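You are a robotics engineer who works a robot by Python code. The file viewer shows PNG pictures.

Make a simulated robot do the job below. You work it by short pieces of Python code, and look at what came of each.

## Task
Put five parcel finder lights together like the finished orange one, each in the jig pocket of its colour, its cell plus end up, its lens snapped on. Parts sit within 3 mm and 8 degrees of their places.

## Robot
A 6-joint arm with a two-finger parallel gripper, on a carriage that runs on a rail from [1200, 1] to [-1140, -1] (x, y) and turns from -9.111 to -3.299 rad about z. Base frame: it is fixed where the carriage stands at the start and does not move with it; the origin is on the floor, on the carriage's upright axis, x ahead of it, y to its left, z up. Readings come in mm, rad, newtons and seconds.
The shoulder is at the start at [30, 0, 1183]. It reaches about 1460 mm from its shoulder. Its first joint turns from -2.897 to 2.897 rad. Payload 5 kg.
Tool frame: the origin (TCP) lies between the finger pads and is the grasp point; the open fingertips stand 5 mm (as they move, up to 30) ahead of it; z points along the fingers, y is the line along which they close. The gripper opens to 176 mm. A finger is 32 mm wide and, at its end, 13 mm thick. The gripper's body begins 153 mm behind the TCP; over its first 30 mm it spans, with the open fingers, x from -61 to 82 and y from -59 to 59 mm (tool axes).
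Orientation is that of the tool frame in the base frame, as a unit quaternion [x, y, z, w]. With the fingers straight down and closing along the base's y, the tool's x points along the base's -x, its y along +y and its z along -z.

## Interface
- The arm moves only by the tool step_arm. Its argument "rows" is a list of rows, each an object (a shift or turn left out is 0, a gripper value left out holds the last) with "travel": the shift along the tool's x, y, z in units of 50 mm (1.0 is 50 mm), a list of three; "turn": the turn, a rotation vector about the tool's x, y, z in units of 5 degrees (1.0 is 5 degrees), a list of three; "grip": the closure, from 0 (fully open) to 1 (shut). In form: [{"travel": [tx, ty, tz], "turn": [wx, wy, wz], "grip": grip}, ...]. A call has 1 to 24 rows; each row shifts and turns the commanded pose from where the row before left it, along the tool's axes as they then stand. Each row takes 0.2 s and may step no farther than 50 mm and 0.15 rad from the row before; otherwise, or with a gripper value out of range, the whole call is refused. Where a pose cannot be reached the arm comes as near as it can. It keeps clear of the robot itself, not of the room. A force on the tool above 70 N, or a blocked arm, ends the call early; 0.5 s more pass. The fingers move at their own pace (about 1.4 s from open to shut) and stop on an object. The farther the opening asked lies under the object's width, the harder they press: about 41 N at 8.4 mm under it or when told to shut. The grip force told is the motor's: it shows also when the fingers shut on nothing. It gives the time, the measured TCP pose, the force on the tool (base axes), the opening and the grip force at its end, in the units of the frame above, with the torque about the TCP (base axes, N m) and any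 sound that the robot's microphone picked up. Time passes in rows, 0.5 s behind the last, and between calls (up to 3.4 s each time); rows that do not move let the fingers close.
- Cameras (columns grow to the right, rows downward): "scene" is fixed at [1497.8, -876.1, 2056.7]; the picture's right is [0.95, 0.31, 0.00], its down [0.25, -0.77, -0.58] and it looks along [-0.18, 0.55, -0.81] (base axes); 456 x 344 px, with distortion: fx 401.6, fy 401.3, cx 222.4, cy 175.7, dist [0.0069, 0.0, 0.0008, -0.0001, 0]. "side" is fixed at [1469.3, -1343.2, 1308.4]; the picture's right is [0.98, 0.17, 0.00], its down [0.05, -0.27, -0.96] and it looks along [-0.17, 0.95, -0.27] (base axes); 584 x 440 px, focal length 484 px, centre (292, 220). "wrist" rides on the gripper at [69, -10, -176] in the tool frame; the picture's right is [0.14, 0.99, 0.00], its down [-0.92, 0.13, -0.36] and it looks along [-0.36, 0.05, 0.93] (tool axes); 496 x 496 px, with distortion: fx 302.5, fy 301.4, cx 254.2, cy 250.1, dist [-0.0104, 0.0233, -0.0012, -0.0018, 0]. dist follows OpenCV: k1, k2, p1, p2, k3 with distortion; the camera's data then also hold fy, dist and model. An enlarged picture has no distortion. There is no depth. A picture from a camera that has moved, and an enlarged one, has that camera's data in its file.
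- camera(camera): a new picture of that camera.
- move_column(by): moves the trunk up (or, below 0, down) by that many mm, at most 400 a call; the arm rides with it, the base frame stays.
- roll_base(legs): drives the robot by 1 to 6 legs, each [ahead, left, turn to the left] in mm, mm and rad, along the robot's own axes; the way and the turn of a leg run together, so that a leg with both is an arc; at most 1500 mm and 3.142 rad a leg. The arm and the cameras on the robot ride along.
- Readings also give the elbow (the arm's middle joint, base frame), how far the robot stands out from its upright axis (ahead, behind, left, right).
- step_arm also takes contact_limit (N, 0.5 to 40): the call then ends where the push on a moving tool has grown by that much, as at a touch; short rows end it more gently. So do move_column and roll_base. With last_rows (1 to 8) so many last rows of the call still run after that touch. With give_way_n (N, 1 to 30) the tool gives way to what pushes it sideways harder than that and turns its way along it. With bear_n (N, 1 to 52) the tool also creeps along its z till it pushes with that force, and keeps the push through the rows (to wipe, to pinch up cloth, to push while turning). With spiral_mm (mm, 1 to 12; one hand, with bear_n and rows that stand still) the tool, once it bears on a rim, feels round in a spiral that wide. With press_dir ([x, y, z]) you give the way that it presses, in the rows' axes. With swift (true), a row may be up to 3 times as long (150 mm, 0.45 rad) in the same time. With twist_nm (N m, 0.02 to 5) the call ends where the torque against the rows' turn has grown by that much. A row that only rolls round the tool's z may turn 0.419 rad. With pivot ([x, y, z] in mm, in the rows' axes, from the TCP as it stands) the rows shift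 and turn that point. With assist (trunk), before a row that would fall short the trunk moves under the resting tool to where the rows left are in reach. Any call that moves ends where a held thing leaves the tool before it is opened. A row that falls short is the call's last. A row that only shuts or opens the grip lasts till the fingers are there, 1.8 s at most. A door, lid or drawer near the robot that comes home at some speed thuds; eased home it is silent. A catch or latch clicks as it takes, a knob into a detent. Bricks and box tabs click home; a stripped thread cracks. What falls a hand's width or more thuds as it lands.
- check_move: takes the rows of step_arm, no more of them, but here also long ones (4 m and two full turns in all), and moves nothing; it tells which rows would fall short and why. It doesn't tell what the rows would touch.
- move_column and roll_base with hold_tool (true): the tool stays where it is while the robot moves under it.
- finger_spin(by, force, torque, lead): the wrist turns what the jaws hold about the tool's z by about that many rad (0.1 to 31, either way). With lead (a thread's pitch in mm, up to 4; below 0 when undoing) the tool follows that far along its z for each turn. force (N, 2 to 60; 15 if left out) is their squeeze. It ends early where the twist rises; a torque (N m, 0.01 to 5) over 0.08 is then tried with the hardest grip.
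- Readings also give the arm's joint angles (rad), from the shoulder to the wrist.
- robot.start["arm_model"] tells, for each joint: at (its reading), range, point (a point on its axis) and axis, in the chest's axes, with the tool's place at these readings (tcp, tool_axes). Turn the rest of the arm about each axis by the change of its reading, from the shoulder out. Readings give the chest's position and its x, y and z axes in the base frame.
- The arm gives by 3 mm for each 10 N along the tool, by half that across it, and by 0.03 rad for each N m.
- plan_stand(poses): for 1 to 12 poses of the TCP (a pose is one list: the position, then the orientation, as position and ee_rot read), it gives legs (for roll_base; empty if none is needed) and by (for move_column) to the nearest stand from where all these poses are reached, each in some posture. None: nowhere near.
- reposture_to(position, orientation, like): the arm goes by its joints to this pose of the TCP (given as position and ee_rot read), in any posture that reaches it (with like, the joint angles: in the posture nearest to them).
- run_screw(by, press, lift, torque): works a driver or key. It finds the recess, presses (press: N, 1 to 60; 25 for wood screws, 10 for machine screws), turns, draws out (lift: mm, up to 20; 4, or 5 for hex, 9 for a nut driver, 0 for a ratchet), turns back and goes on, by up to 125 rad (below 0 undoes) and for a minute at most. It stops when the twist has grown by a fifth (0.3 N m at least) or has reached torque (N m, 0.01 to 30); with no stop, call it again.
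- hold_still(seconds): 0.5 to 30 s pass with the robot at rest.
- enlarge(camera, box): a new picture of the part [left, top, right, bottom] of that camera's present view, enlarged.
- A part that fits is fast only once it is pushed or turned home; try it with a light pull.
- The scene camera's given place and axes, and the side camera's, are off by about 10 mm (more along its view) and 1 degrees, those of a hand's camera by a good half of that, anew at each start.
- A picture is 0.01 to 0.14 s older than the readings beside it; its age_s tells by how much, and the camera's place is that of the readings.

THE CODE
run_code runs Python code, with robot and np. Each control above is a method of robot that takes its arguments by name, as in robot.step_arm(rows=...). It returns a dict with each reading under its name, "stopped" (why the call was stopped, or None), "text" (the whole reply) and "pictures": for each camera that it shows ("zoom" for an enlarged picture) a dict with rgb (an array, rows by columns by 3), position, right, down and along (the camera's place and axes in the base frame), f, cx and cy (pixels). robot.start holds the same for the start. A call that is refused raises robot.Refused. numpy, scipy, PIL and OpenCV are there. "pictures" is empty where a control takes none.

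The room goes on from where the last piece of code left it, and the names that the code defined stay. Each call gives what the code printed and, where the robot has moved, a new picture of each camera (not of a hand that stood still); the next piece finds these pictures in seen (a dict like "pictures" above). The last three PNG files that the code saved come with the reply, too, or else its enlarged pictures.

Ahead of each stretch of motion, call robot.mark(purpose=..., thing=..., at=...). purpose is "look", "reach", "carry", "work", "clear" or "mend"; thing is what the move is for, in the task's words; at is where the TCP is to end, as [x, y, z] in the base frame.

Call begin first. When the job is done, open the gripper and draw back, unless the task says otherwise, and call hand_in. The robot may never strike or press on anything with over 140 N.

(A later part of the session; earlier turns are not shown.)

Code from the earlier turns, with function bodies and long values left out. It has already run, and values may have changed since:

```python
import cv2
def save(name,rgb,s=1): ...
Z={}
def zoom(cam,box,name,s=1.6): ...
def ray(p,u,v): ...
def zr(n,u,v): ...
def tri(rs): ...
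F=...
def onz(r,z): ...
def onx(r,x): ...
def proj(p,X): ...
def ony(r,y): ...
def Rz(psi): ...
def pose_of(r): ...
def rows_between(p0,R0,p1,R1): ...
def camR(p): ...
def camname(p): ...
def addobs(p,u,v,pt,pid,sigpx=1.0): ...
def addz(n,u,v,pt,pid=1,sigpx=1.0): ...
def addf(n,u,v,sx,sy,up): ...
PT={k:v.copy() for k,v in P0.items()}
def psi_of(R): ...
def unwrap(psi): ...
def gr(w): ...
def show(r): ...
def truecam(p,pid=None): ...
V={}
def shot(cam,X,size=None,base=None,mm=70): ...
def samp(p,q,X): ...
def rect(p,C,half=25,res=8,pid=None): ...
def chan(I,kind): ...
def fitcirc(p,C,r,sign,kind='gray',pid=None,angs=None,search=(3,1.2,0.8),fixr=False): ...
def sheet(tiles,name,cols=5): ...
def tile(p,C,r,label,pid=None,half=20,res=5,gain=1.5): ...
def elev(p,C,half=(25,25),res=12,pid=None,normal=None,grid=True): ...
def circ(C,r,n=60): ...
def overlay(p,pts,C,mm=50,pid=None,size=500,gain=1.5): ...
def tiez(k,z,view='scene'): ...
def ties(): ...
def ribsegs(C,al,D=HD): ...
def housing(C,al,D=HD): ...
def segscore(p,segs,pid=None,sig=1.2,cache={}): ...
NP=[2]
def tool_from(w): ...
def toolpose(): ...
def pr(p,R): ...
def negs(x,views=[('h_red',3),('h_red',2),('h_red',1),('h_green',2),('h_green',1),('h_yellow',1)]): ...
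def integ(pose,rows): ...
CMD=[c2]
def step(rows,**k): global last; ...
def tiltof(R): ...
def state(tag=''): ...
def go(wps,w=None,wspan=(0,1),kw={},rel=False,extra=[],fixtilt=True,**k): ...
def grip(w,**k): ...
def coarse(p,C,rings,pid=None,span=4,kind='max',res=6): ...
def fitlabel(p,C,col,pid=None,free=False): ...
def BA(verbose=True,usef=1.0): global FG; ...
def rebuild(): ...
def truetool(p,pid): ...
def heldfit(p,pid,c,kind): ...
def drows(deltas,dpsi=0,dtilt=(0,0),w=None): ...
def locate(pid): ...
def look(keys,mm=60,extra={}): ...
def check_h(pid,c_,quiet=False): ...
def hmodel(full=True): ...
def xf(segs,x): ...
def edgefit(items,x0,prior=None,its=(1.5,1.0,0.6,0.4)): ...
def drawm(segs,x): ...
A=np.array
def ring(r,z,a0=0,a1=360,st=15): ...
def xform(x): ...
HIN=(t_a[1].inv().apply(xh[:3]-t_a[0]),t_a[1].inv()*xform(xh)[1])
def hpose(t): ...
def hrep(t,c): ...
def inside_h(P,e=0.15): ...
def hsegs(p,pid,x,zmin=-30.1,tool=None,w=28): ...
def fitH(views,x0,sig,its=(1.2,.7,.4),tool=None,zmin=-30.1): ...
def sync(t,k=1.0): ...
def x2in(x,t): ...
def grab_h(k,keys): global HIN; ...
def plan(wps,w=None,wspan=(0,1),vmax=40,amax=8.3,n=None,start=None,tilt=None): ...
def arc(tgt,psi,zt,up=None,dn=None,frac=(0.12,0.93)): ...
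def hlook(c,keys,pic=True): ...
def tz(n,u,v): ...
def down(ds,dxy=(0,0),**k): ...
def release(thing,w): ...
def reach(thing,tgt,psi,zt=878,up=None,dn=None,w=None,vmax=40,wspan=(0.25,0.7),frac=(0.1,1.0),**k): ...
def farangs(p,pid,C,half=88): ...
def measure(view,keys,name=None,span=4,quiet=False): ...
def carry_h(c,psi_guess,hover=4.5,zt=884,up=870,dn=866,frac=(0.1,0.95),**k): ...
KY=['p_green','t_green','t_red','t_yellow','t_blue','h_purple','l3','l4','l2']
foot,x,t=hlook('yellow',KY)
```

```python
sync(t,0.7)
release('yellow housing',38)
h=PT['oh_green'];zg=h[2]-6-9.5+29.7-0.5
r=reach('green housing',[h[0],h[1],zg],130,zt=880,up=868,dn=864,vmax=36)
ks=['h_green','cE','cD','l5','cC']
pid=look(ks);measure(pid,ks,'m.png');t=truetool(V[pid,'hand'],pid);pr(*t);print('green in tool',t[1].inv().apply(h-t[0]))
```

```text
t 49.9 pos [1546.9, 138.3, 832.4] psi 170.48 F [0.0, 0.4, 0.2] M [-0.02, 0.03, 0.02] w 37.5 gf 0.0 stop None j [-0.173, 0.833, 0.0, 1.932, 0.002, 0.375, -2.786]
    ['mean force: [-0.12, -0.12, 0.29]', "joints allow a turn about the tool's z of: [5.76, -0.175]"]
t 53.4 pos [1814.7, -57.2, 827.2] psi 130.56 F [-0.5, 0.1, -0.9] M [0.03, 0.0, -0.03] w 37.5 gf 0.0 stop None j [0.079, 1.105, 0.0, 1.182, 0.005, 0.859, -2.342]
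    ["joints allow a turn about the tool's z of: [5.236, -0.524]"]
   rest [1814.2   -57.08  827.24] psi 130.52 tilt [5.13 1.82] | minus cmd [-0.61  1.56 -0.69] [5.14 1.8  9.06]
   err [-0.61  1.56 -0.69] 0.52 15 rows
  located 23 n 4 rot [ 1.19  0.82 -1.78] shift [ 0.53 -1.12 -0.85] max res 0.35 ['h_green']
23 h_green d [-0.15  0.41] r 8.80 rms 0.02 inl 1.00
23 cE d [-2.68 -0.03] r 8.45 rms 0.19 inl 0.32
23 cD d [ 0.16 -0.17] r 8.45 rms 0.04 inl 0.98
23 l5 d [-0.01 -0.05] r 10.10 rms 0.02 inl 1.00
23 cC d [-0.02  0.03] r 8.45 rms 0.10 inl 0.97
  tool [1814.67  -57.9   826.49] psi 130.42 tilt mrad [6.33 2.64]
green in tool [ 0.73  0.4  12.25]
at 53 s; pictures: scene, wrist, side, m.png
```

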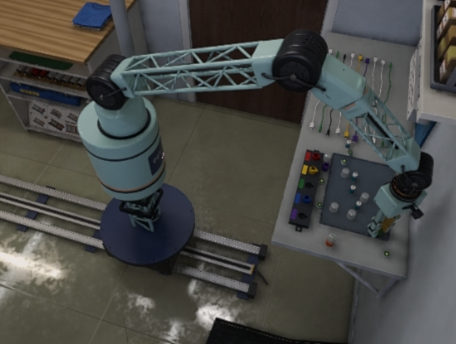

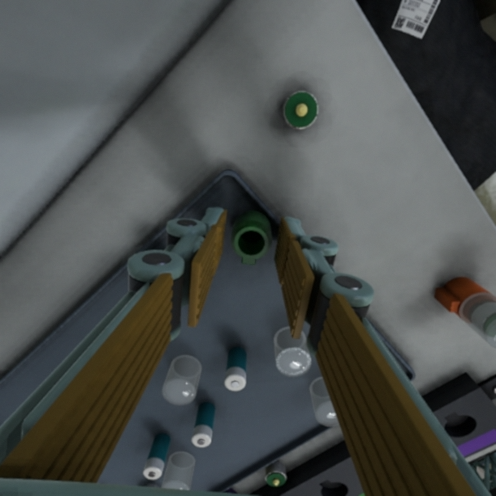

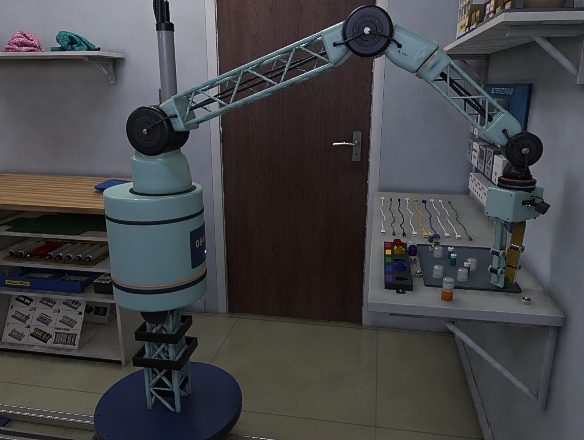

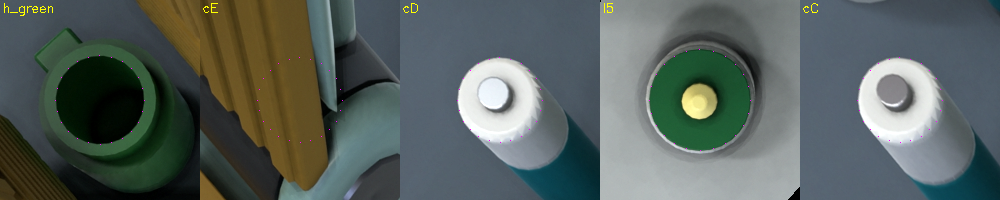

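```python
sync(t,0.5)
x,t=grab_h('h_green',['cD','l5','cC','cB','l4'])
import shutil;shutil.copy('a.png','b.png')
assert abs(HIN[0][1])<0.6 and abs(x[5]-130)<4
carry_h('green',0,hover=5,zt=886,up=874,dn=868)
KG=['p_purple','t_blue','t_green','t_purple','t_yellow','t_red','l4','l3','h_purple']
foot,x,t=hlook('green',KG)
```

```text
t 54.1 pos [1815.7, -57.3, 827.2] psi 129.95 F [0.4, 0.7, -0.4] M [0.01, 0.0, 0.01] w 28.1 gf 35.5 stop None j [0.079, 1.105, 0.0, 1.182, 0.005, 0.859, -2.334]
    ['mean force: [0.01, 0.15, 0.55]', "joints allow a turn about the tool's z of: [5.236, -0.524]"]
  located 24 n 4 rot [-0.34 -0.49  0.86] shift [ 0.37 -0.19  0.46] max res 0.06 []
  tool [1814.53  -57.62  827.97] psi 129.94 tilt mrad [3.56 0.76]
  held [-0.13  0.95 -0.  ] [  0.01   0.34 131.17] inl 0.82 in tool [ 0.2  -0.04 13.74] rib to tool 1.23
t 58.5 pos [1546.1, 67.0, 845.0] psi -1.15 F [-0.3, 0.4, -0.2] M [-0.01, 0.0, -0.02] w 28.1 gf 35.4 stop None j [-0.077, 0.81, 0.0, 1.95, -0.007, 0.386, 0.12]
    ["joints allow a turn about the tool's z of: [2.793, -3.142]"]
   rest [1547.27   67.16  844.94] psi -1.13 tilt [-2.05  3.51] | minus cmd [ 2.1   0.28 -1.94] [-2.05  3.51  0.06]
   err [ 2.1   0.28 -1.94] 0.00 20 rows
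  located 25 n 7 rot [-1.83 -0.63 -1.56] shift [-0.75  0.58  0.56] max res 0.06 []
  tool [1546.63   67.32  845.53] psi -1.22 tilt mrad [-3.87  2.89]
  foot [1.31 0.27 3.66] rib y 0.08 angles [-0.13  0.72 -0.58] slip [-0.01  0.01  0.   -0.03  0.03 -0.59] inl 0.82
at 59 s; pictures: scene, wrist, side, b.png, a.png
```

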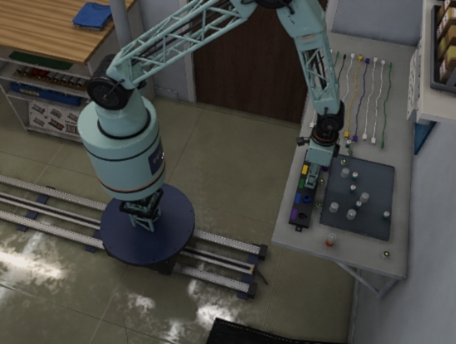

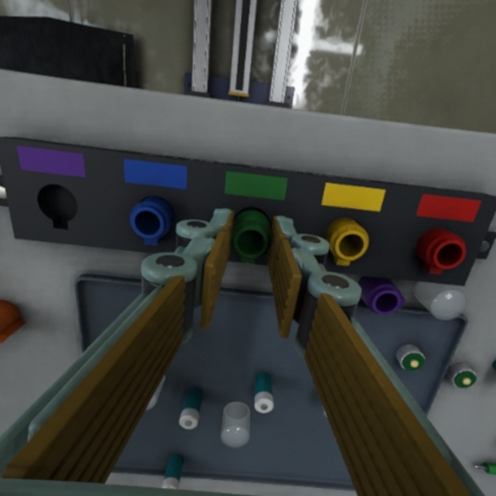

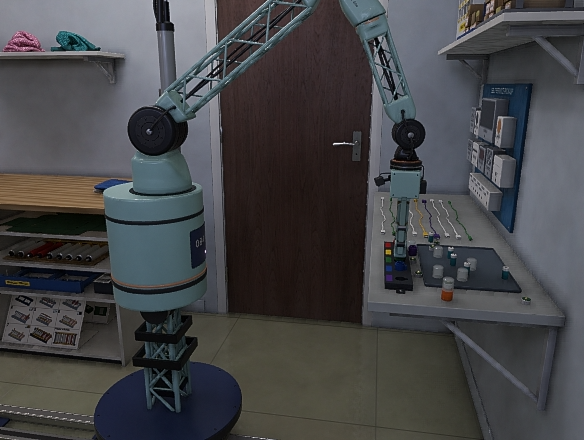

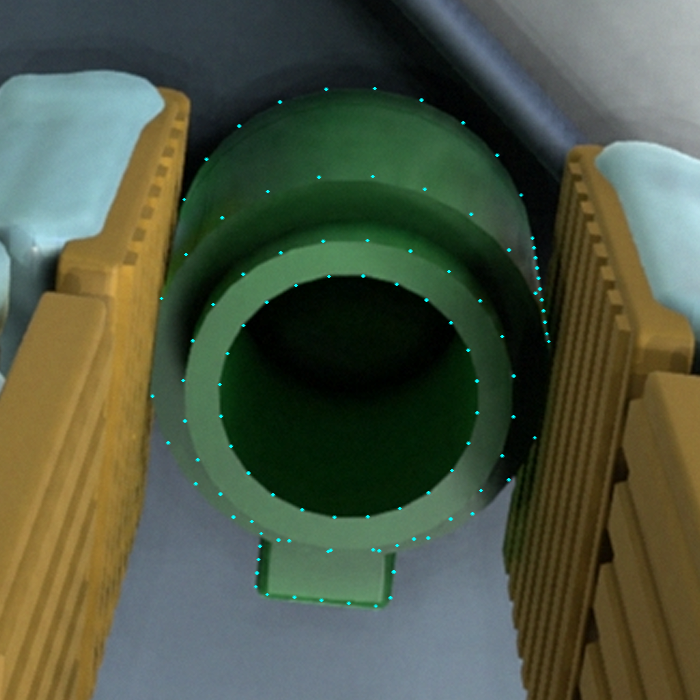

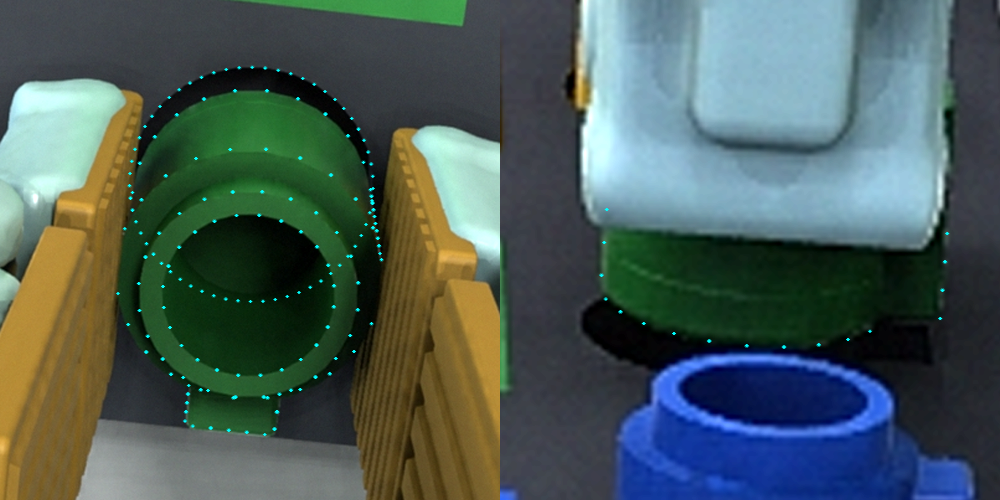

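```python
sync(t,0.5)
step(drows([[-0.95,-0.15,-1.2],[0,0,-1.0],[0,0,-0.6]],dpsi=0.3))
foot,x,t=hlook('green',KG)
```

```text
t 59.5 pos [1545.9, 65.1, 843.4] psi -0.57 F [0.0, -0.8, 0.0] M [0.04, 0.03, 0.02] w 28.1 gf 35.6 stop None j [-0.077, 0.812, 0.0, 1.953, -0.005, 0.38, 0.108]
    ["joints allow a turn about the tool's z of: [2.793, -3.142]"]
  located 26 n 7 rot [ 0.2  -2.47 -1.09] shift [ 0.12 -0.95  0.05] max res 0.09 []
  tool [1545.86   66.84  843.36] psi -0.70 tilt mrad [-3.74  2.11]
  foot [ 0.58 -0.24  1.49] rib y -0.24 angles [-0.17  0.61  0.  ] slip [-0.04  0.01  0.   -0.07 -0.04 -0.52] inl 0.73
at 59 s; pictures: scene, wrist, side, a.png
```

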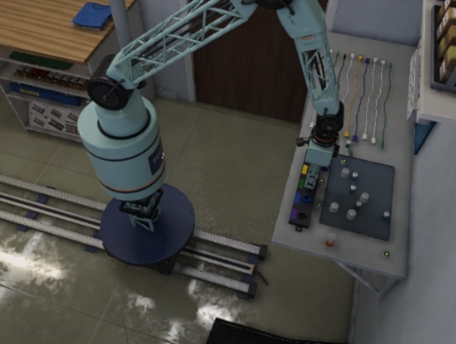

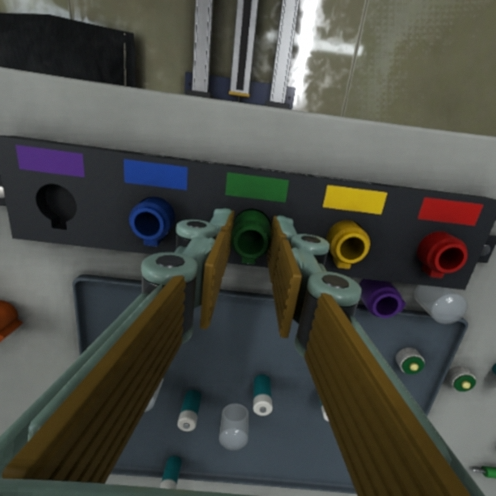

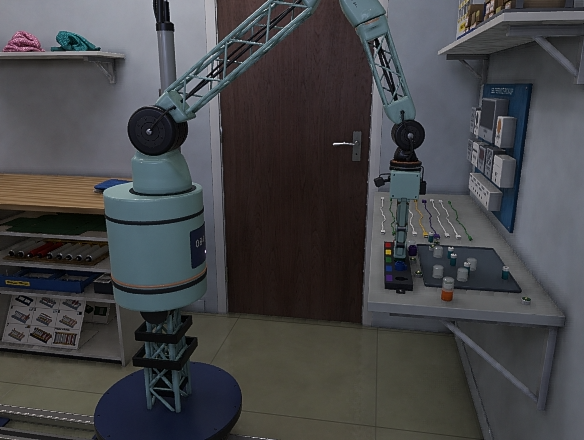

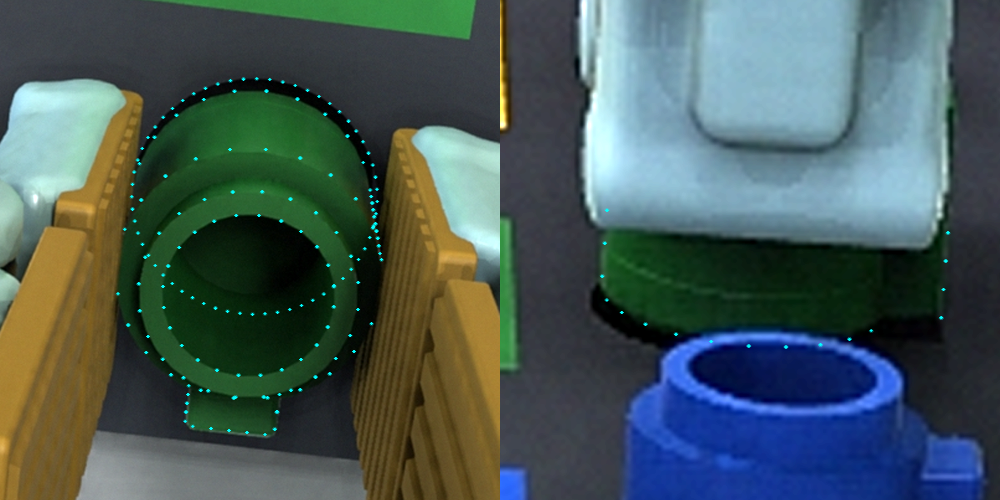

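```python
r=step(drows([[-0.4,0.05,-0.4],[0,0,-.5],[0,0,-.5],[0,0,-.6],[0,0,-1.2],[0,0,-2.3],[0,0,-2.5],[0,0,-2.0],[0,0,-1.0],[0,0,-.7],[0,0,-.5]]),contact_limit=2.5)
foot,x,t=hlook('green',KG)
```

```text
t 62.4 pos [1544.4, 67.3, 832.1] psi -0.69 F [0.0, 0.0, -0.2] M [0.01, -0.01, 0.03] w 28.1 gf 35.8 stop stopped in row 11: the force on the tool changed by as much as was asked; the commanded pose now lies on the row's line, as far along as the tool got j [-0.077, 0.827, 0.0, 1.953, -0.009, 0.363, 0.112]
    ["joints allow a turn about the tool's z of: [2.793, -3.142]", "stopped in row 11: the force on the tool changed by as much as was asked; the commanded pose now lies on the row's line, as far along as the tool got"]
  located 27 n 7 rot [ 1.07 -0.35 -1.76] shift [-0.39  0.73  0.07] max res 0.05 []
  tool [1545.31   67.51  831.58] psi -0.71 tilt mrad [-4.28  0.63]
  foot [  0.82   0.38 -10.3 ] rib y 0.45 angles [-0.23 -0.76  0.19] slip [ 0.02 -0.   -0.01 -0.1  -1.32 -0.32] inl 0.89
at 62 s; pictures: scene, wrist, side, a.png
```

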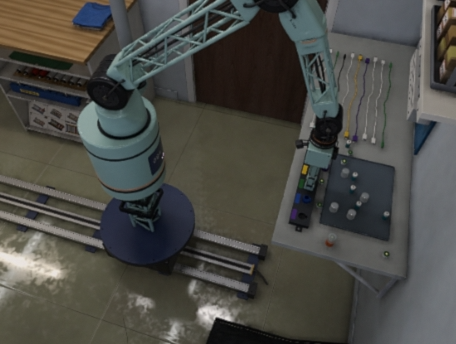

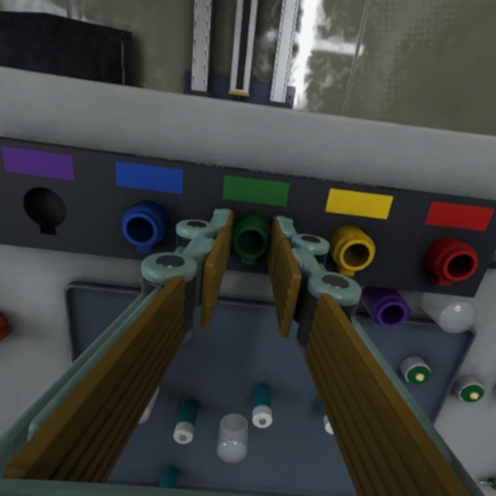

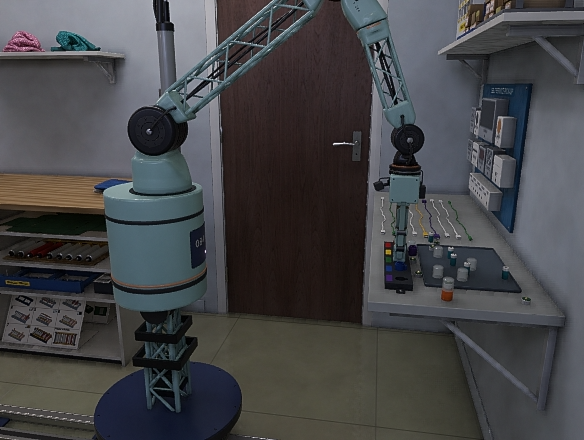

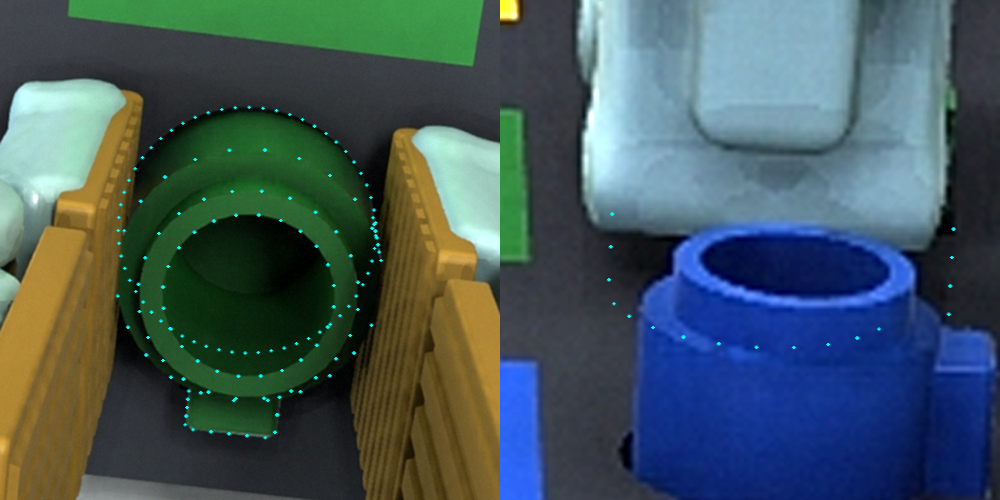

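```python
sync(t,1.0)
release('green housing',37)
h=PT['oh_purple']
r=reach('purple housing',[h[0],h[1],850],86,zt=872,up=862,dn=864,vmax=30,frac=(0.15,0.93))
ks=['h_purple','l2','l3','l1','t_yellow','t_green','t_red','cB','cC']
pid=look(ks);t=truetool(V[pid,'hand'],pid);pr(*t);print('purple in tool',t[1].inv().apply(h-t[0]))
V[pid,'d1']=shot('wrist',PT['od1']-[0,0,14],base=V[pid,'base'],mm=75);V[pid,'d2']=shot('wrist',PT['od2']-[0,0,14],base=V[pid,'base'],mm=75)
sheet([overlay(V[pid,'hand'],[],h,70,pid,size=600)],'a.png',1)
```

```text
t 62.9 pos [1544.4, 67.3, 832.1] psi -0.57 F [0.2, 0.6, -0.2] M [-0.02, 0.0, 0.02] w 36.8 gf 0.0 stop None j [-0.077, 0.827, 0.0, 1.953, -0.009, 0.363, 0.113]
    ['mean force: [0.32, 0.08, -0.59]', "joints allow a turn about the tool's z of: [2.793, -3.142]"]
t 66.4 pos [1592.1, 180.6, 849.8] psi 85.70 F [1.0, 0.0, -0.6] M [0.03, 0.04, 0.0] w 36.8 gf 0.1 stop None j [-0.215, 0.852, 0.0, 1.801, 0.002, 0.485, -1.267]
    ["joints allow a turn about the tool's z of: [4.189, -1.745]"]
   rest [1591.36  181.53  850.15] psi 85.62 tilt [ 0.96 -5.07] | minus cmd [-1.07  0.56  0.15] [ 0.98 -5.06 -6.56]
   err [-1.07  0.56  0.15] -0.38 15 rows
  located 28 n 7 rot [ 0.85 -0.98 -0.42] shift [ 0.46 -0.89 -0.35] max res 0.12 []
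  tool [1592.02  180.78  849.85] psi 85.60 tilt mrad [ 1.81 -6.05]
purple in tool [-0.12 -0.17 39.64]
at 66 s; pictures: scene, wrist, side, a.png
```

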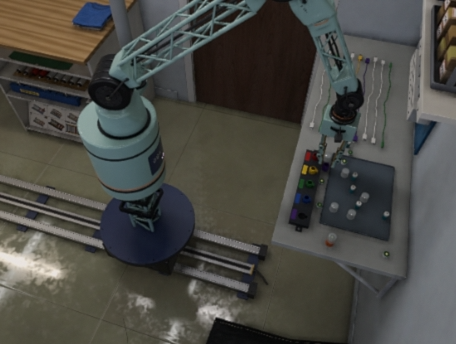

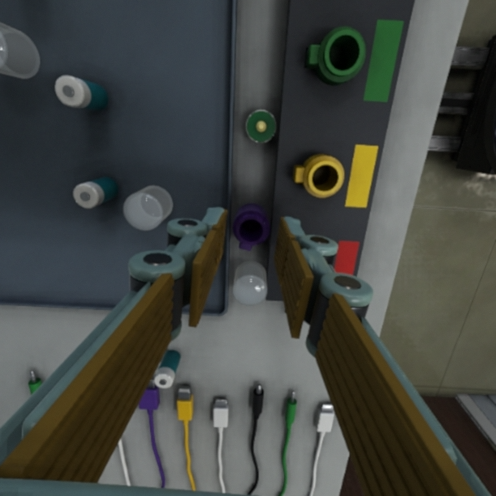

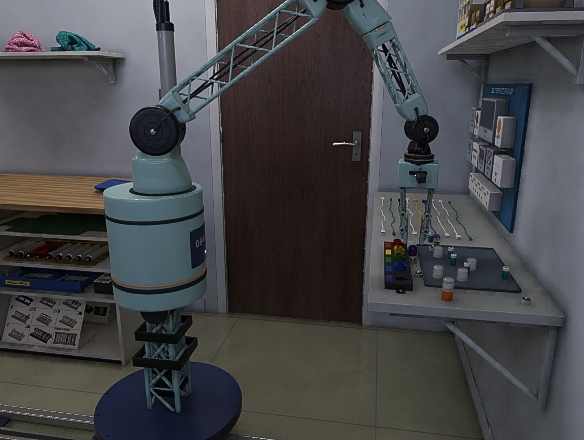

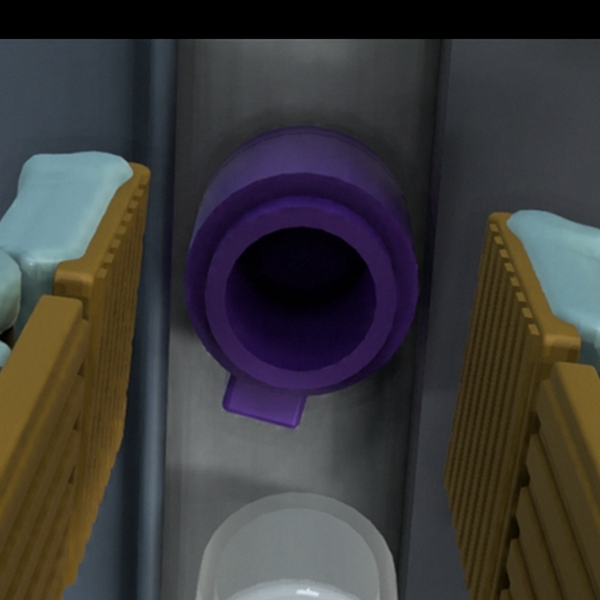

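```python
sf=shot('side',t[0]+t[1].apply([0,0,15]))
def fingerpts(t,w,zt=29.5):
    P=[]
    for s in (1,-1):
        for sx in (16,-16):
            P+=[np.linspace([sx,s*w/2,zt],[sx,s*(w/2+13),zt],6),np.linspace([sx,s*w/2,zt],[sx,s*w/2,zt-40],9)]
    return [t[0]+t[1].apply(np.vstack(P))]
sheet([overlay(sf,fingerpts(t,36.8),t[0]+t[1].apply([0,0,15]),90,size=1000)],'a.png',1)
T=elev(sf,t[0]+t[1].apply([16,0,22]),(40,22),12,normal=[0,1,0]);save('b.png',T);print(t[0])
```

```text
[1592.02  180.78  849.85]
at 66 s; pictures: a.png, b.png
```

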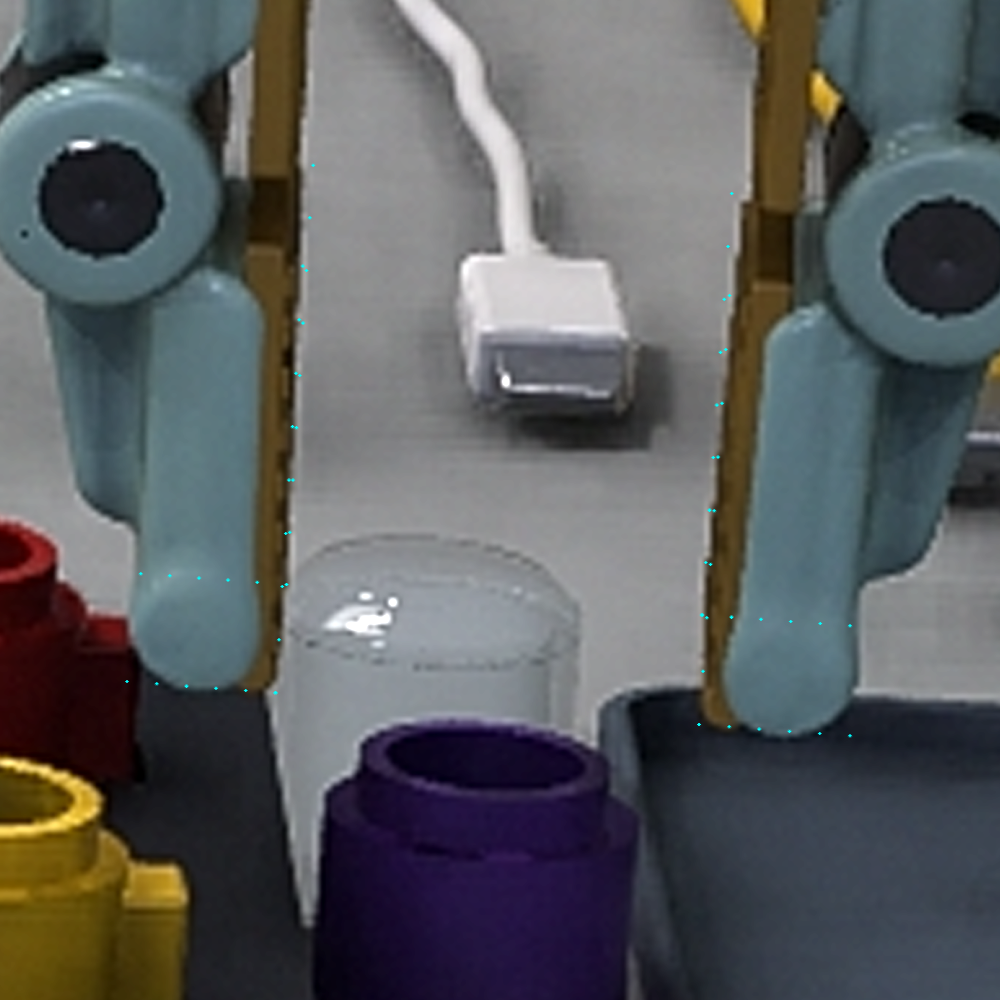

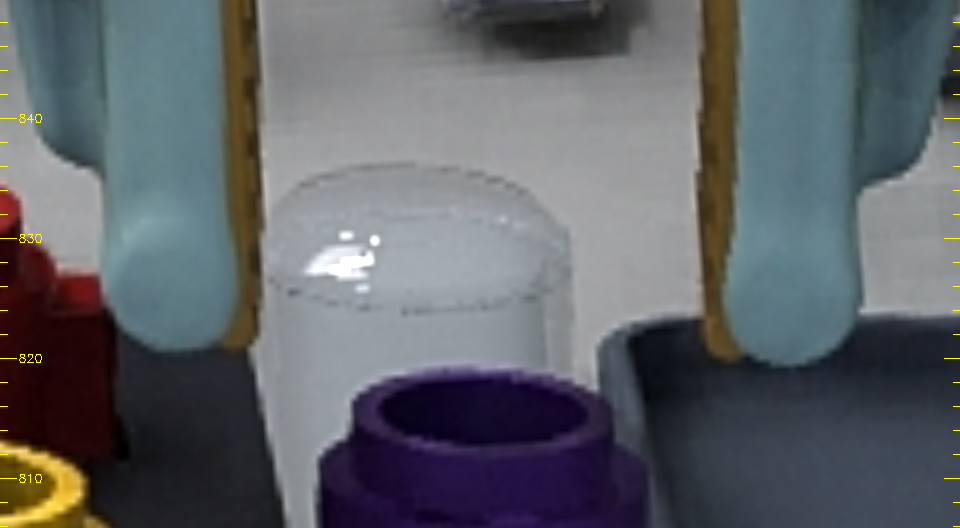

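```python
sync(t,0.5)
r=step(drows([[0.2,0.1,-2.5],[0,0,-4.5],[0,0,-4.8],[0,0,-4.3],[0,0,-2.8],[0,0,-1.3],[0,0,-0.5]]),contact_limit=4)
pid=look(['l3','t_yellow','t_green','cB','cC']);t=truetool(V[pid,'hand'],pid);pr(*t);print('purple in tool',t[1].inv().apply(h-t[0]))
assert r['stopped'] is None and 828.3<t[0][2]<830.0
x,t=grab_h('h_purple',['l3','t_yellow','t_green','cB','cC'])
```

```text
t 68.2 pos [1593.1, 180.8, 829.7] psi 85.70 F [0.7, 0.6, -0.3] M [-0.06, 0.01, 0.0] w 36.8 gf 0.0 stop None j [-0.215, 0.88, 0.0, 1.799, 0.002, 0.461, -1.267]
    ["joints allow a turn about the tool's z of: [4.189, -1.745]"]
  located 29 n 5 rot [ 0.08 -1.83  0.02] shift [ 0.85 -1.08 -0.48] max res 0.10 []
  tool [1592.14  180.57  828.65] psi 85.63 tilt mrad [ 0.57 -5.26]
purple in tool [-0.39 -0.17 18.44]
t 69.1 pos [1593.1, 180.7, 829.7] psi 85.70 F [-1.0, 0.3, -0.3] M [0.01, 0.01, 0.0] w 27.6 gf 32.1 stop None j [-0.215, 0.88, 0.0, 1.798, 0.002, 0.461, -1.267]
    ['mean force: [-0.14, -0.17, -0.16]', "joints allow a turn about the tool's z of: [4.189, -1.745]"]
  located 30 n 5 rot [ 0.31 -1.78  0.  ] shift [ 0.86 -1.06 -0.4 ] max res 0.09 []
  tool [1592.14  180.54  828.74] psi 85.63 tilt mrad [ 0.8  -5.27]
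  held [-0.09  0.    0.01] [-0.08 -0.12 76.84] inl 0.73 in tool [-0.43 -0.08 18.52] rib to tool -8.80
at 69 s; pictures: scene, wrist, side, a.png
```

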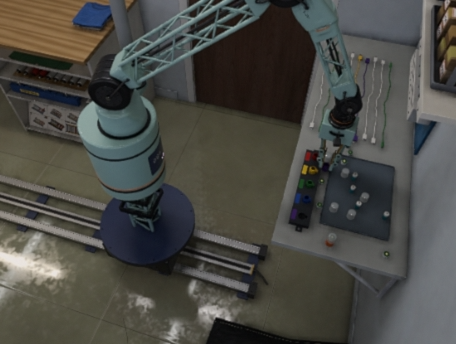

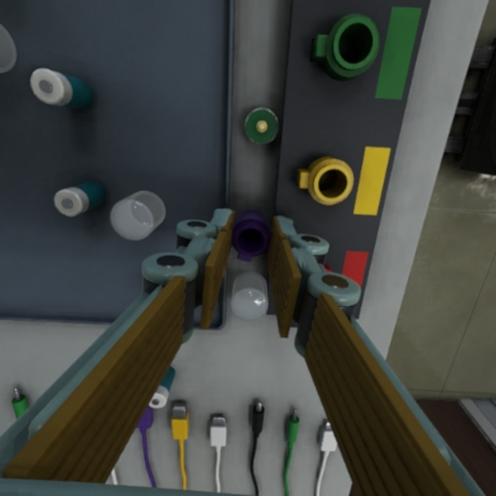

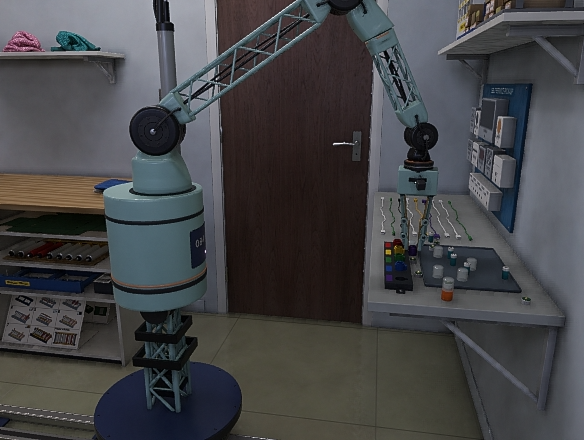

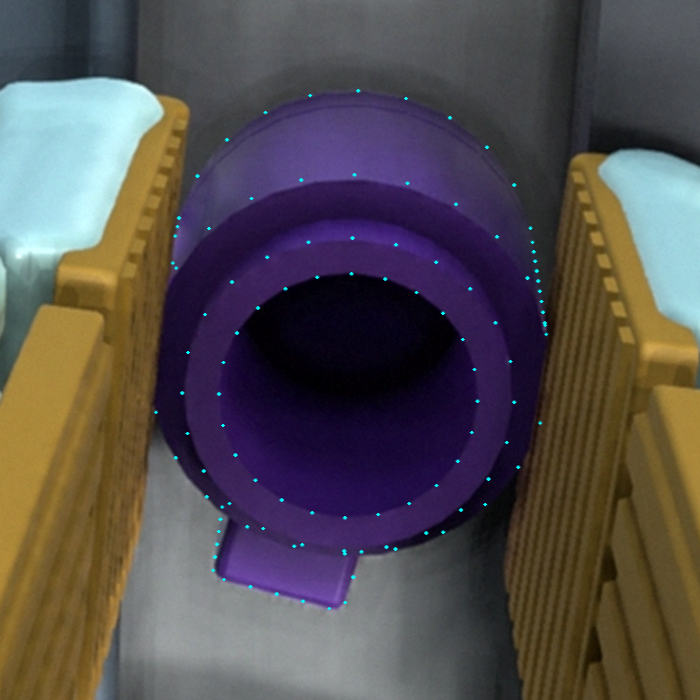

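```python
sync(t,0.5)
carry_h('purple',9,hover=5,zt=890,up=880,dn=876,frac=(0.03,0.95),vmax=34)
KP=['t_blue','t_green','t_purple','t_yellow','l4','l3','cD','cC']
foot,x,t=hlook('purple',KP);print(t[0]-CMD[0][0])
```

```text
t 72.5 pos [1545.3, -78.1, 852.1] psi 9.17 F [0.1, 0.9, -1.5] M [-0.01, -0.01, 0.0] w 27.4 gf 31.1 stop None j [0.127, 0.801, 0.0, 1.946, 0.0, 0.401, -0.271]
    ["joints allow a turn about the tool's z of: [3.142, -2.618]"]
   rest [1544.74  -76.97  851.89] psi 9.20 tilt [2.03 8.3 ] | minus cmd [0.26 0.2  0.24] [2.05 8.3  5.38]
   err [0.26 0.2  0.24] 0.31 15 rows
  located 31 n 5 rot [-2.55 -2.74 -2.24] shift [ 0.43 -0.36  0.09] max res 0.05 []
  tool [1545.68  -77.92  852.11] psi 9.08 tilt mrad [-0.51  5.56]
  foot [ 0.74 -0.8   5.46] rib y -0.22 angles [0.18 0.61 1.76] slip [-0.05 -0.03 -0.01  0.01  0.3   1.49] inl 0.72
[ 1.21 -0.75  0.46]
at 72 s; pictures: scene, wrist, side, a.png
```

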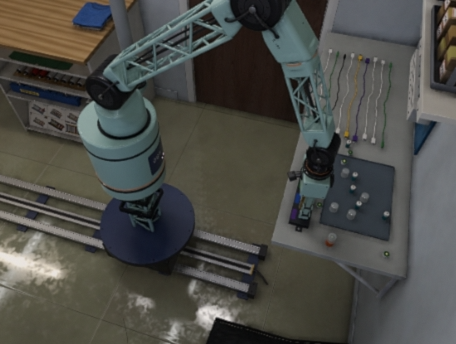

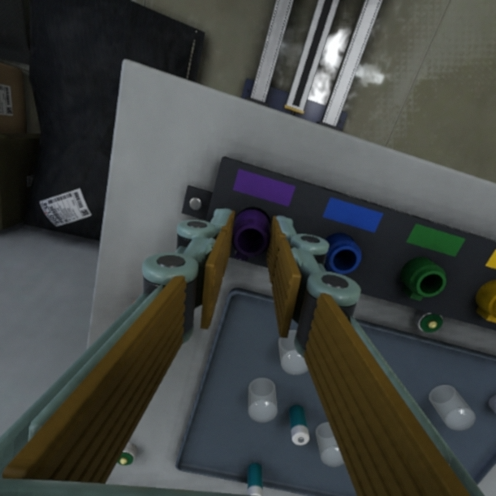

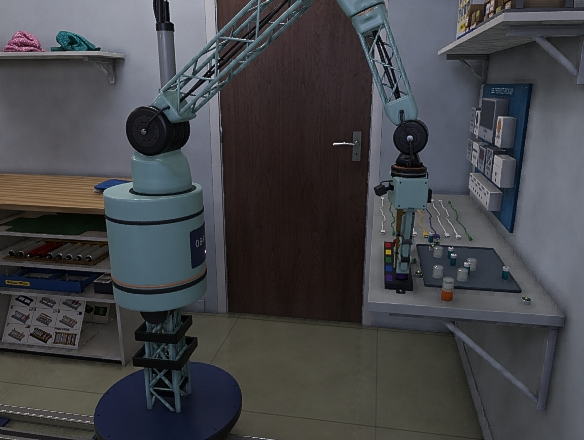

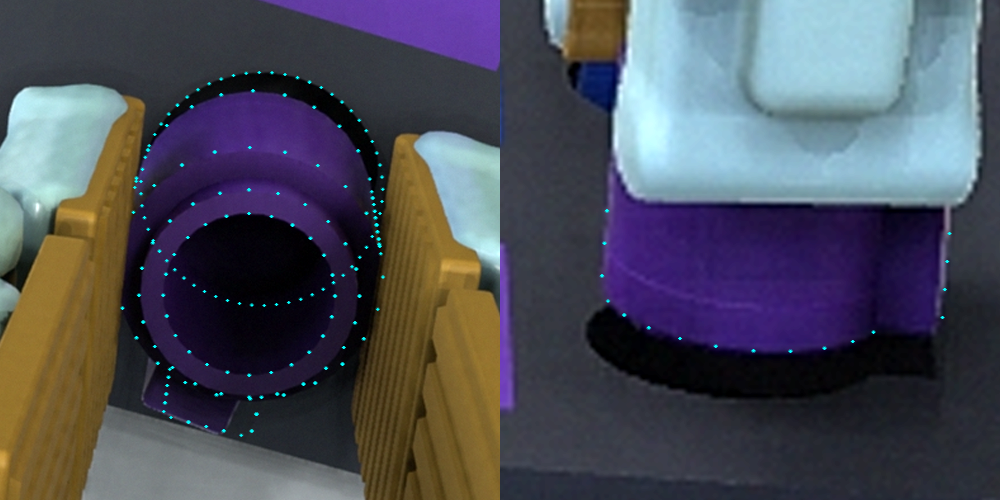

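```python
pid=NP[0];ph=V[pid,'hand'];x0=hpose(t);rs=[]
for a in (-3,-5,-7,-9,-11):
    xx=x0.copy();xx[5]=a
    x,f,items=fitH([(ph,pid)],xx,[1,1,.05,.3,.3,3],tool=t,its=(.8,.5,.4));rs.append((f,x,items));print(a,x[:3]-PT['op_purple'],x[3:],f)
f,x,items=max(rs,key=lambda r:r[0])
T=np.clip(rect(ph,x[:3]+[10,0,-8],13,36,pid).astype(float)*3,0,255).astype(np.uint8).copy()
for a,b in xf([(A([14,5,-8]),A([19,5,-8])),(A([14,-5,-8]),A([19,-5,-8])),(A([19,5,-8]),A([19,-5,-8]))],x):
    for P in np.linspace(a,b,8): cv2.circle(T,(int((P[0]-x[0]-10+13)*36),int((13-(P[1]-x[1]))*36)),2,(0,255,255),-1)
save('b.png',T)
```

```text
-3 [ 1.07 -0.89 35.44] [ 0.1   0.65 -7.01] 0.7722772277227723
-5 [ 1.07 -0.88 35.44] [ 0.1   0.64 -6.86] 0.73
-7 [ 1.07 -0.89 35.44] [ 0.09  0.64 -6.91] 0.74
-9 [ 1.06 -0.88 35.44] [ 0.09  0.64 -6.93] 0.73
-11 [ 1.06 -0.88 35.44] [ 0.08  0.63 -6.85] 0.71
at 72 s; pictures: b.png
```

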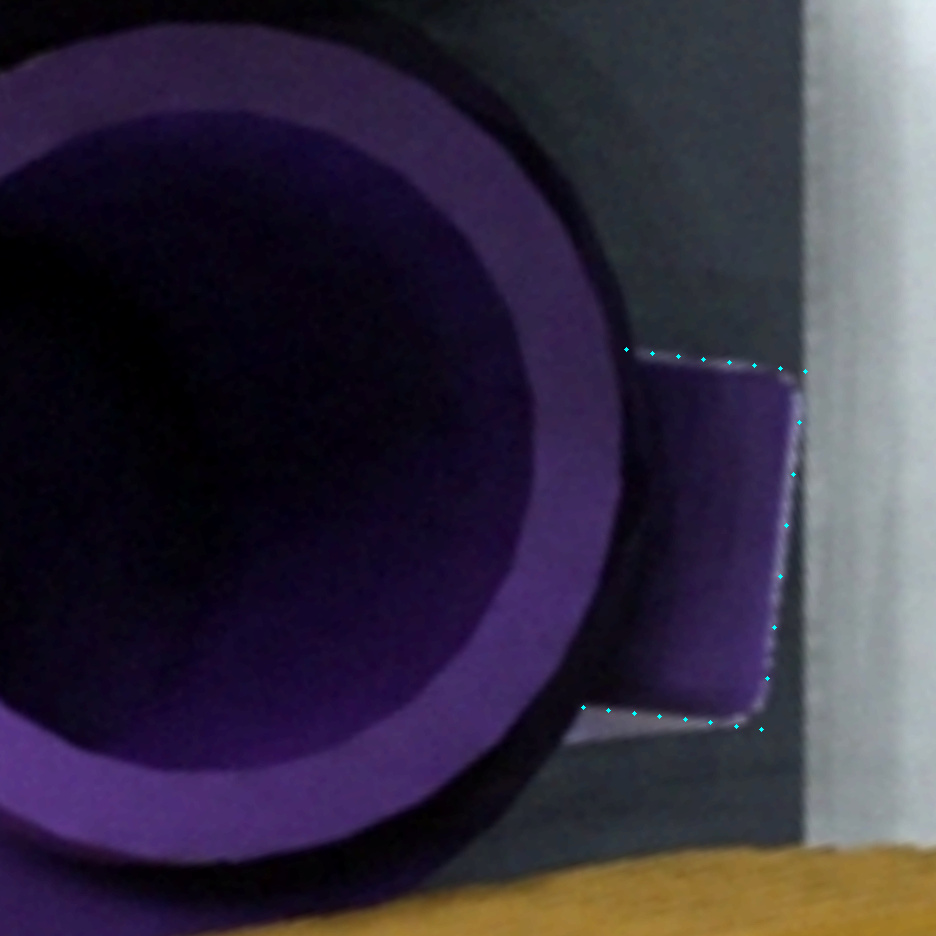

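```python
HIN=x2in(x,t);sync(t,0.5)
step(drows([[-0.3,0.35,-1.4],[-0.3,0.35,-1.6],[0,0,-1.0],[0,0,-0.5]],dpsi=7.0))
foot,x,t=hlook('purple',KP)
pid=NP[0];ph=V[pid,'hand']
T=np.clip(rect(ph,x[:3]+[10,0,-8],13,30,pid).astype(float)*3,0,255).astype(np.uint8).copy()
for a,b in xf([(A([14,5,-8]),A([19,5,-8])),(A([14,-5,-8]),A([19,-5,-8])),(A([19,5,-8]),A([19,-5,-8]))],x):
    for P in np.linspace(a,b,8): cv2.circle(T,(int((P[0]-x[0]-10+13)*30),int((13-(P[1]-x[1]))*30)),2,(0,255,255),-1)
save('b.png',T)
```

```text
t 73.4 pos [1545.3, -76.2, 846.0] psi 15.98 F [-0.4, 1.1, 0.3] M [0.01, 0.03, 0.0] w 27.4 gf 30.7 stop None j [0.126, 0.808, 0.0, 1.948, -0.002, 0.394, -0.389]
    ["joints allow a turn about the tool's z of: [3.316, -2.618]"]
  located 32 n 5 rot [-0.   -2.94  0.33] shift [-0.74  0.51  0.7 ] max res 0.04 []
  tool [1545.21  -76.67  847.31] psi 16.11 tilt mrad [-1.71  6.89]
  foot [0.23 0.41 0.63] rib y 0.55 angles [0.03 0.66 0.42] slip [-0.    0.01 -0.   -0.04 -0.07  0.4 ] inl 0.73
at 73 s; pictures: scene, wrist, side, a.png, b.png
```

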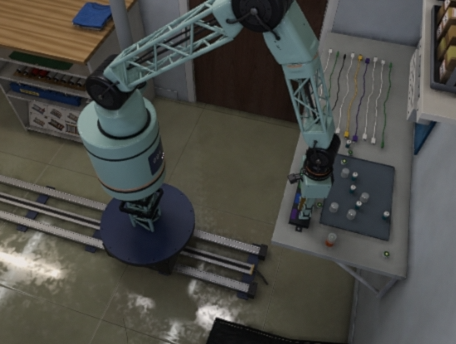

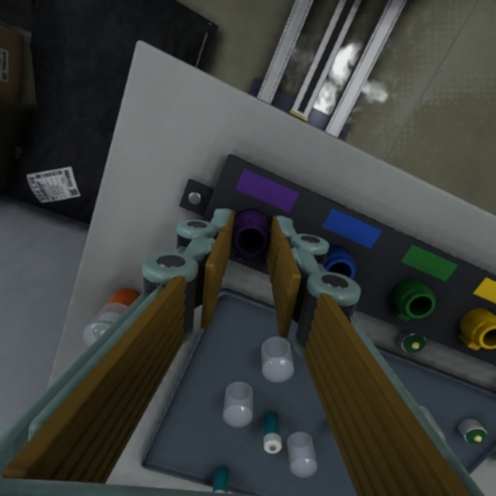

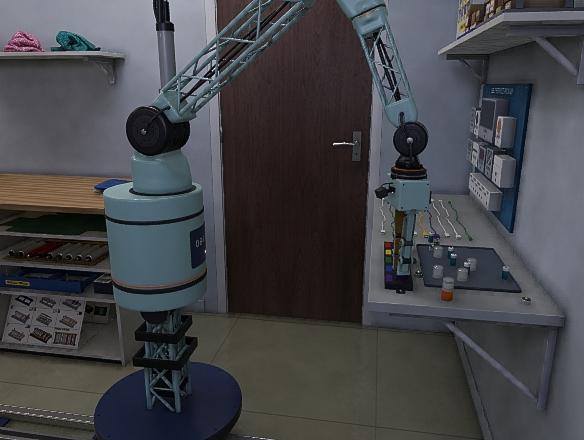

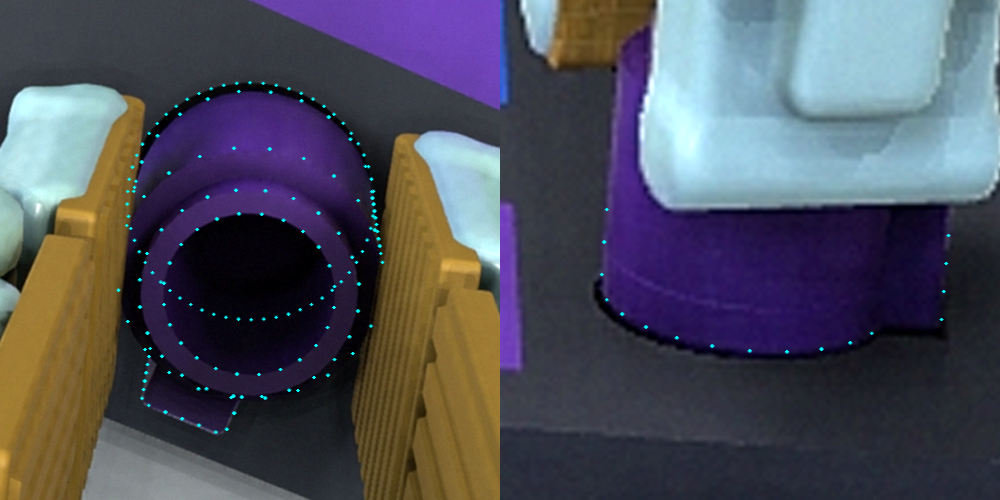

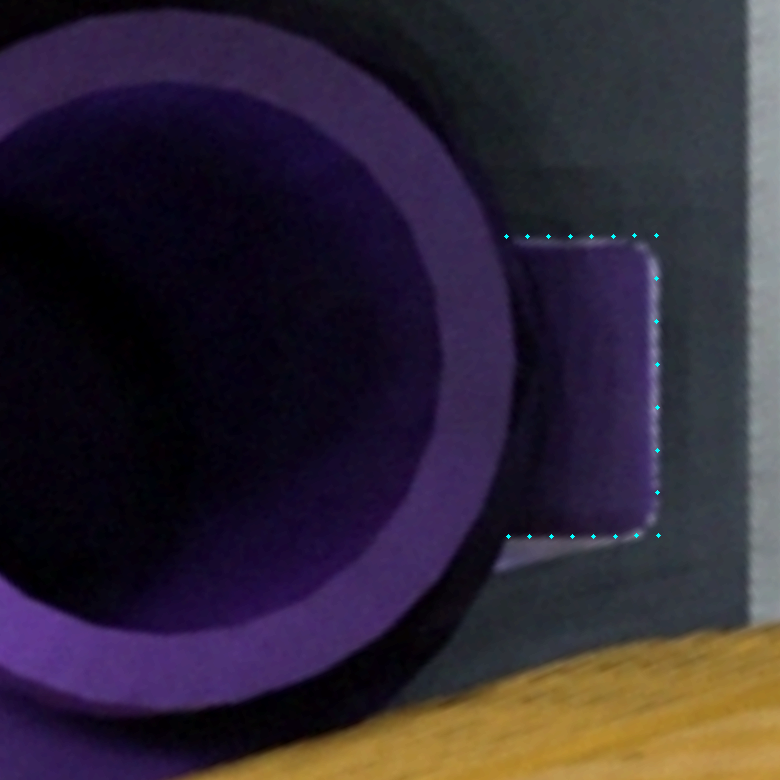

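```python
r=step(drows([[-0.05,-0.22,-0.05],[0,0,-.35],[0,0,-.45],[0,0,-.6],[0,0,-1.2],[0,0,-2.3],[0,0,-2.5],[0,0,-1.8],[0,0,-1.0],[0,0,-.6],[0,0,-.4]]),contact_limit=2.5)
foot,x,t=hlook('purple',KP)
```

```text
t 76.2 pos [1545.3, -76.9, 837.4] psi 15.98 F [-0.3, 0.8, 1.1] M [0.01, 0.01, 0.02] w 27.4 gf 31.2 stop stopped in row 11: the force on the tool changed by as much as was asked; the commanded pose now lies on the row's line, as far along as the tool got j [0.126, 0.822, 0.0, 1.948, -0.002, 0.379, -0.389]
    ["joints allow a turn about the tool's z of: [3.316, -2.618]", "stopped in row 11: the force on the tool changed by as much as was asked; the commanded pose now lies on the row's line, as far along as the tool got"]
  located 33 n 5 rot [ 0.32 -1.63 -0.61] shift [-0.94  0.73  0.18] max res 0.04 []
  tool [1545.16  -76.76  837.22] psi 16.06 tilt mrad [-2.08  6.26]
  foot [ 0.73  0.52 -9.47] rib y 0.56 angles [ 0.41 -0.28  0.11] slip [ 0.06  0.02 -0.02  0.37 -0.98  0.14] inl 0.85
at 76 s; pictures: scene, wrist, side, a.png
```

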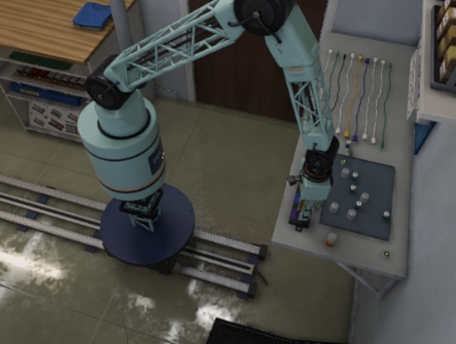

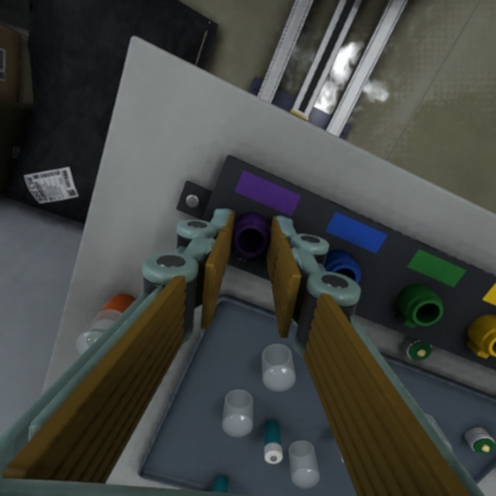

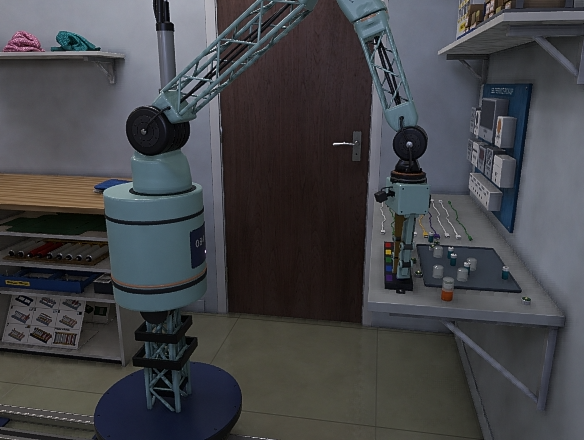

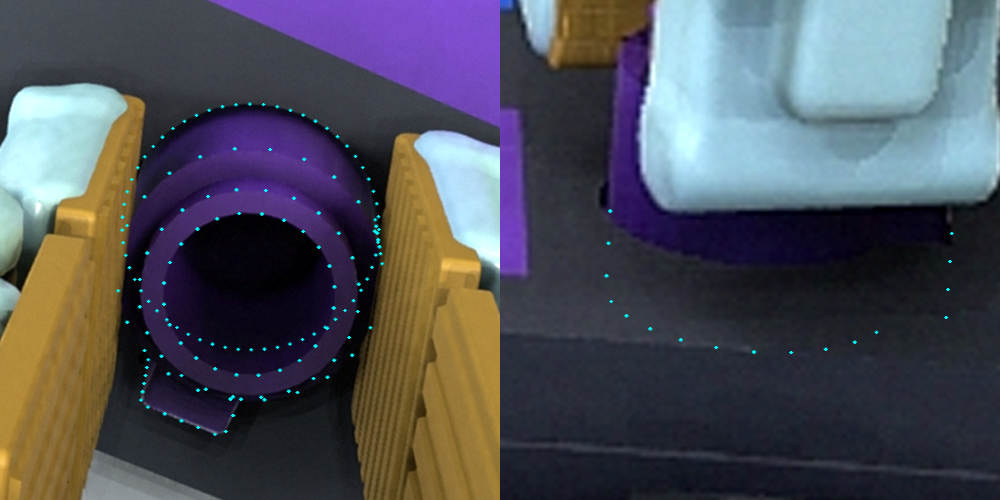

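```python
sync(t,1.0)
O_,e=tri([tz(*F['orangeLED'][0]),tz(*F['orangeLED'][1]),ray(truecam(Z['w2'],1),(342+.5)/1.8-.5,(212+.5)/1.8-.5)]);print(O_,e)
so=shot('side',O_-[0,0,20]);TZ=PT['oh_red'][2]-30
xo,fo,_=edgefit([(so,None,ring(14,0,190,335)+ring(14,24,190,335))],[O_[0],O_[1],TZ,0,0,0],prior=(A([O_[0],O_[1],TZ,0,0,0]),A([2,.3,.01,.01,.01,.01])));print(xo,fo,TZ)
O=xo[:3]
def half(C,r,z): return circ(C+[0,0,z],r,40)[20:]
T1=overlay(so,[half(O,14,0),half(O,14,24),half(O,11.3,30),half(O,11,34.5),half(O,11,44.5),circ(O+[0,0,45.5],10.1,30),half(O,14,52),[O+[0,0,58]]],O+[0,0,29],72,size=800,gain=1.8)
C=PT['ocC']*[1,1,0]+[0,0,TZ+4];sc_=shot('side',C+[0,0,16])
T2=overlay(sc_,[half(C,8.45,0),half(C,8.45,32.5),circ(C+[0,0,34],3.2,12)],C+[0,0,17],72,size=800,gain=1.8)
sheet([T1,T2],'a.png',2)
```

```text
[1659.77 -148.24  828.71] [np.float64(0.04412881689679624), np.float64(0.13100604780057545), np.float64(0.16772214532553784)]
[1659.54 -147.14  780.22   -0.     -0.     -0.  ] 0.2777777777777778 780.2195512342324
at 76 s; pictures: a.png
```

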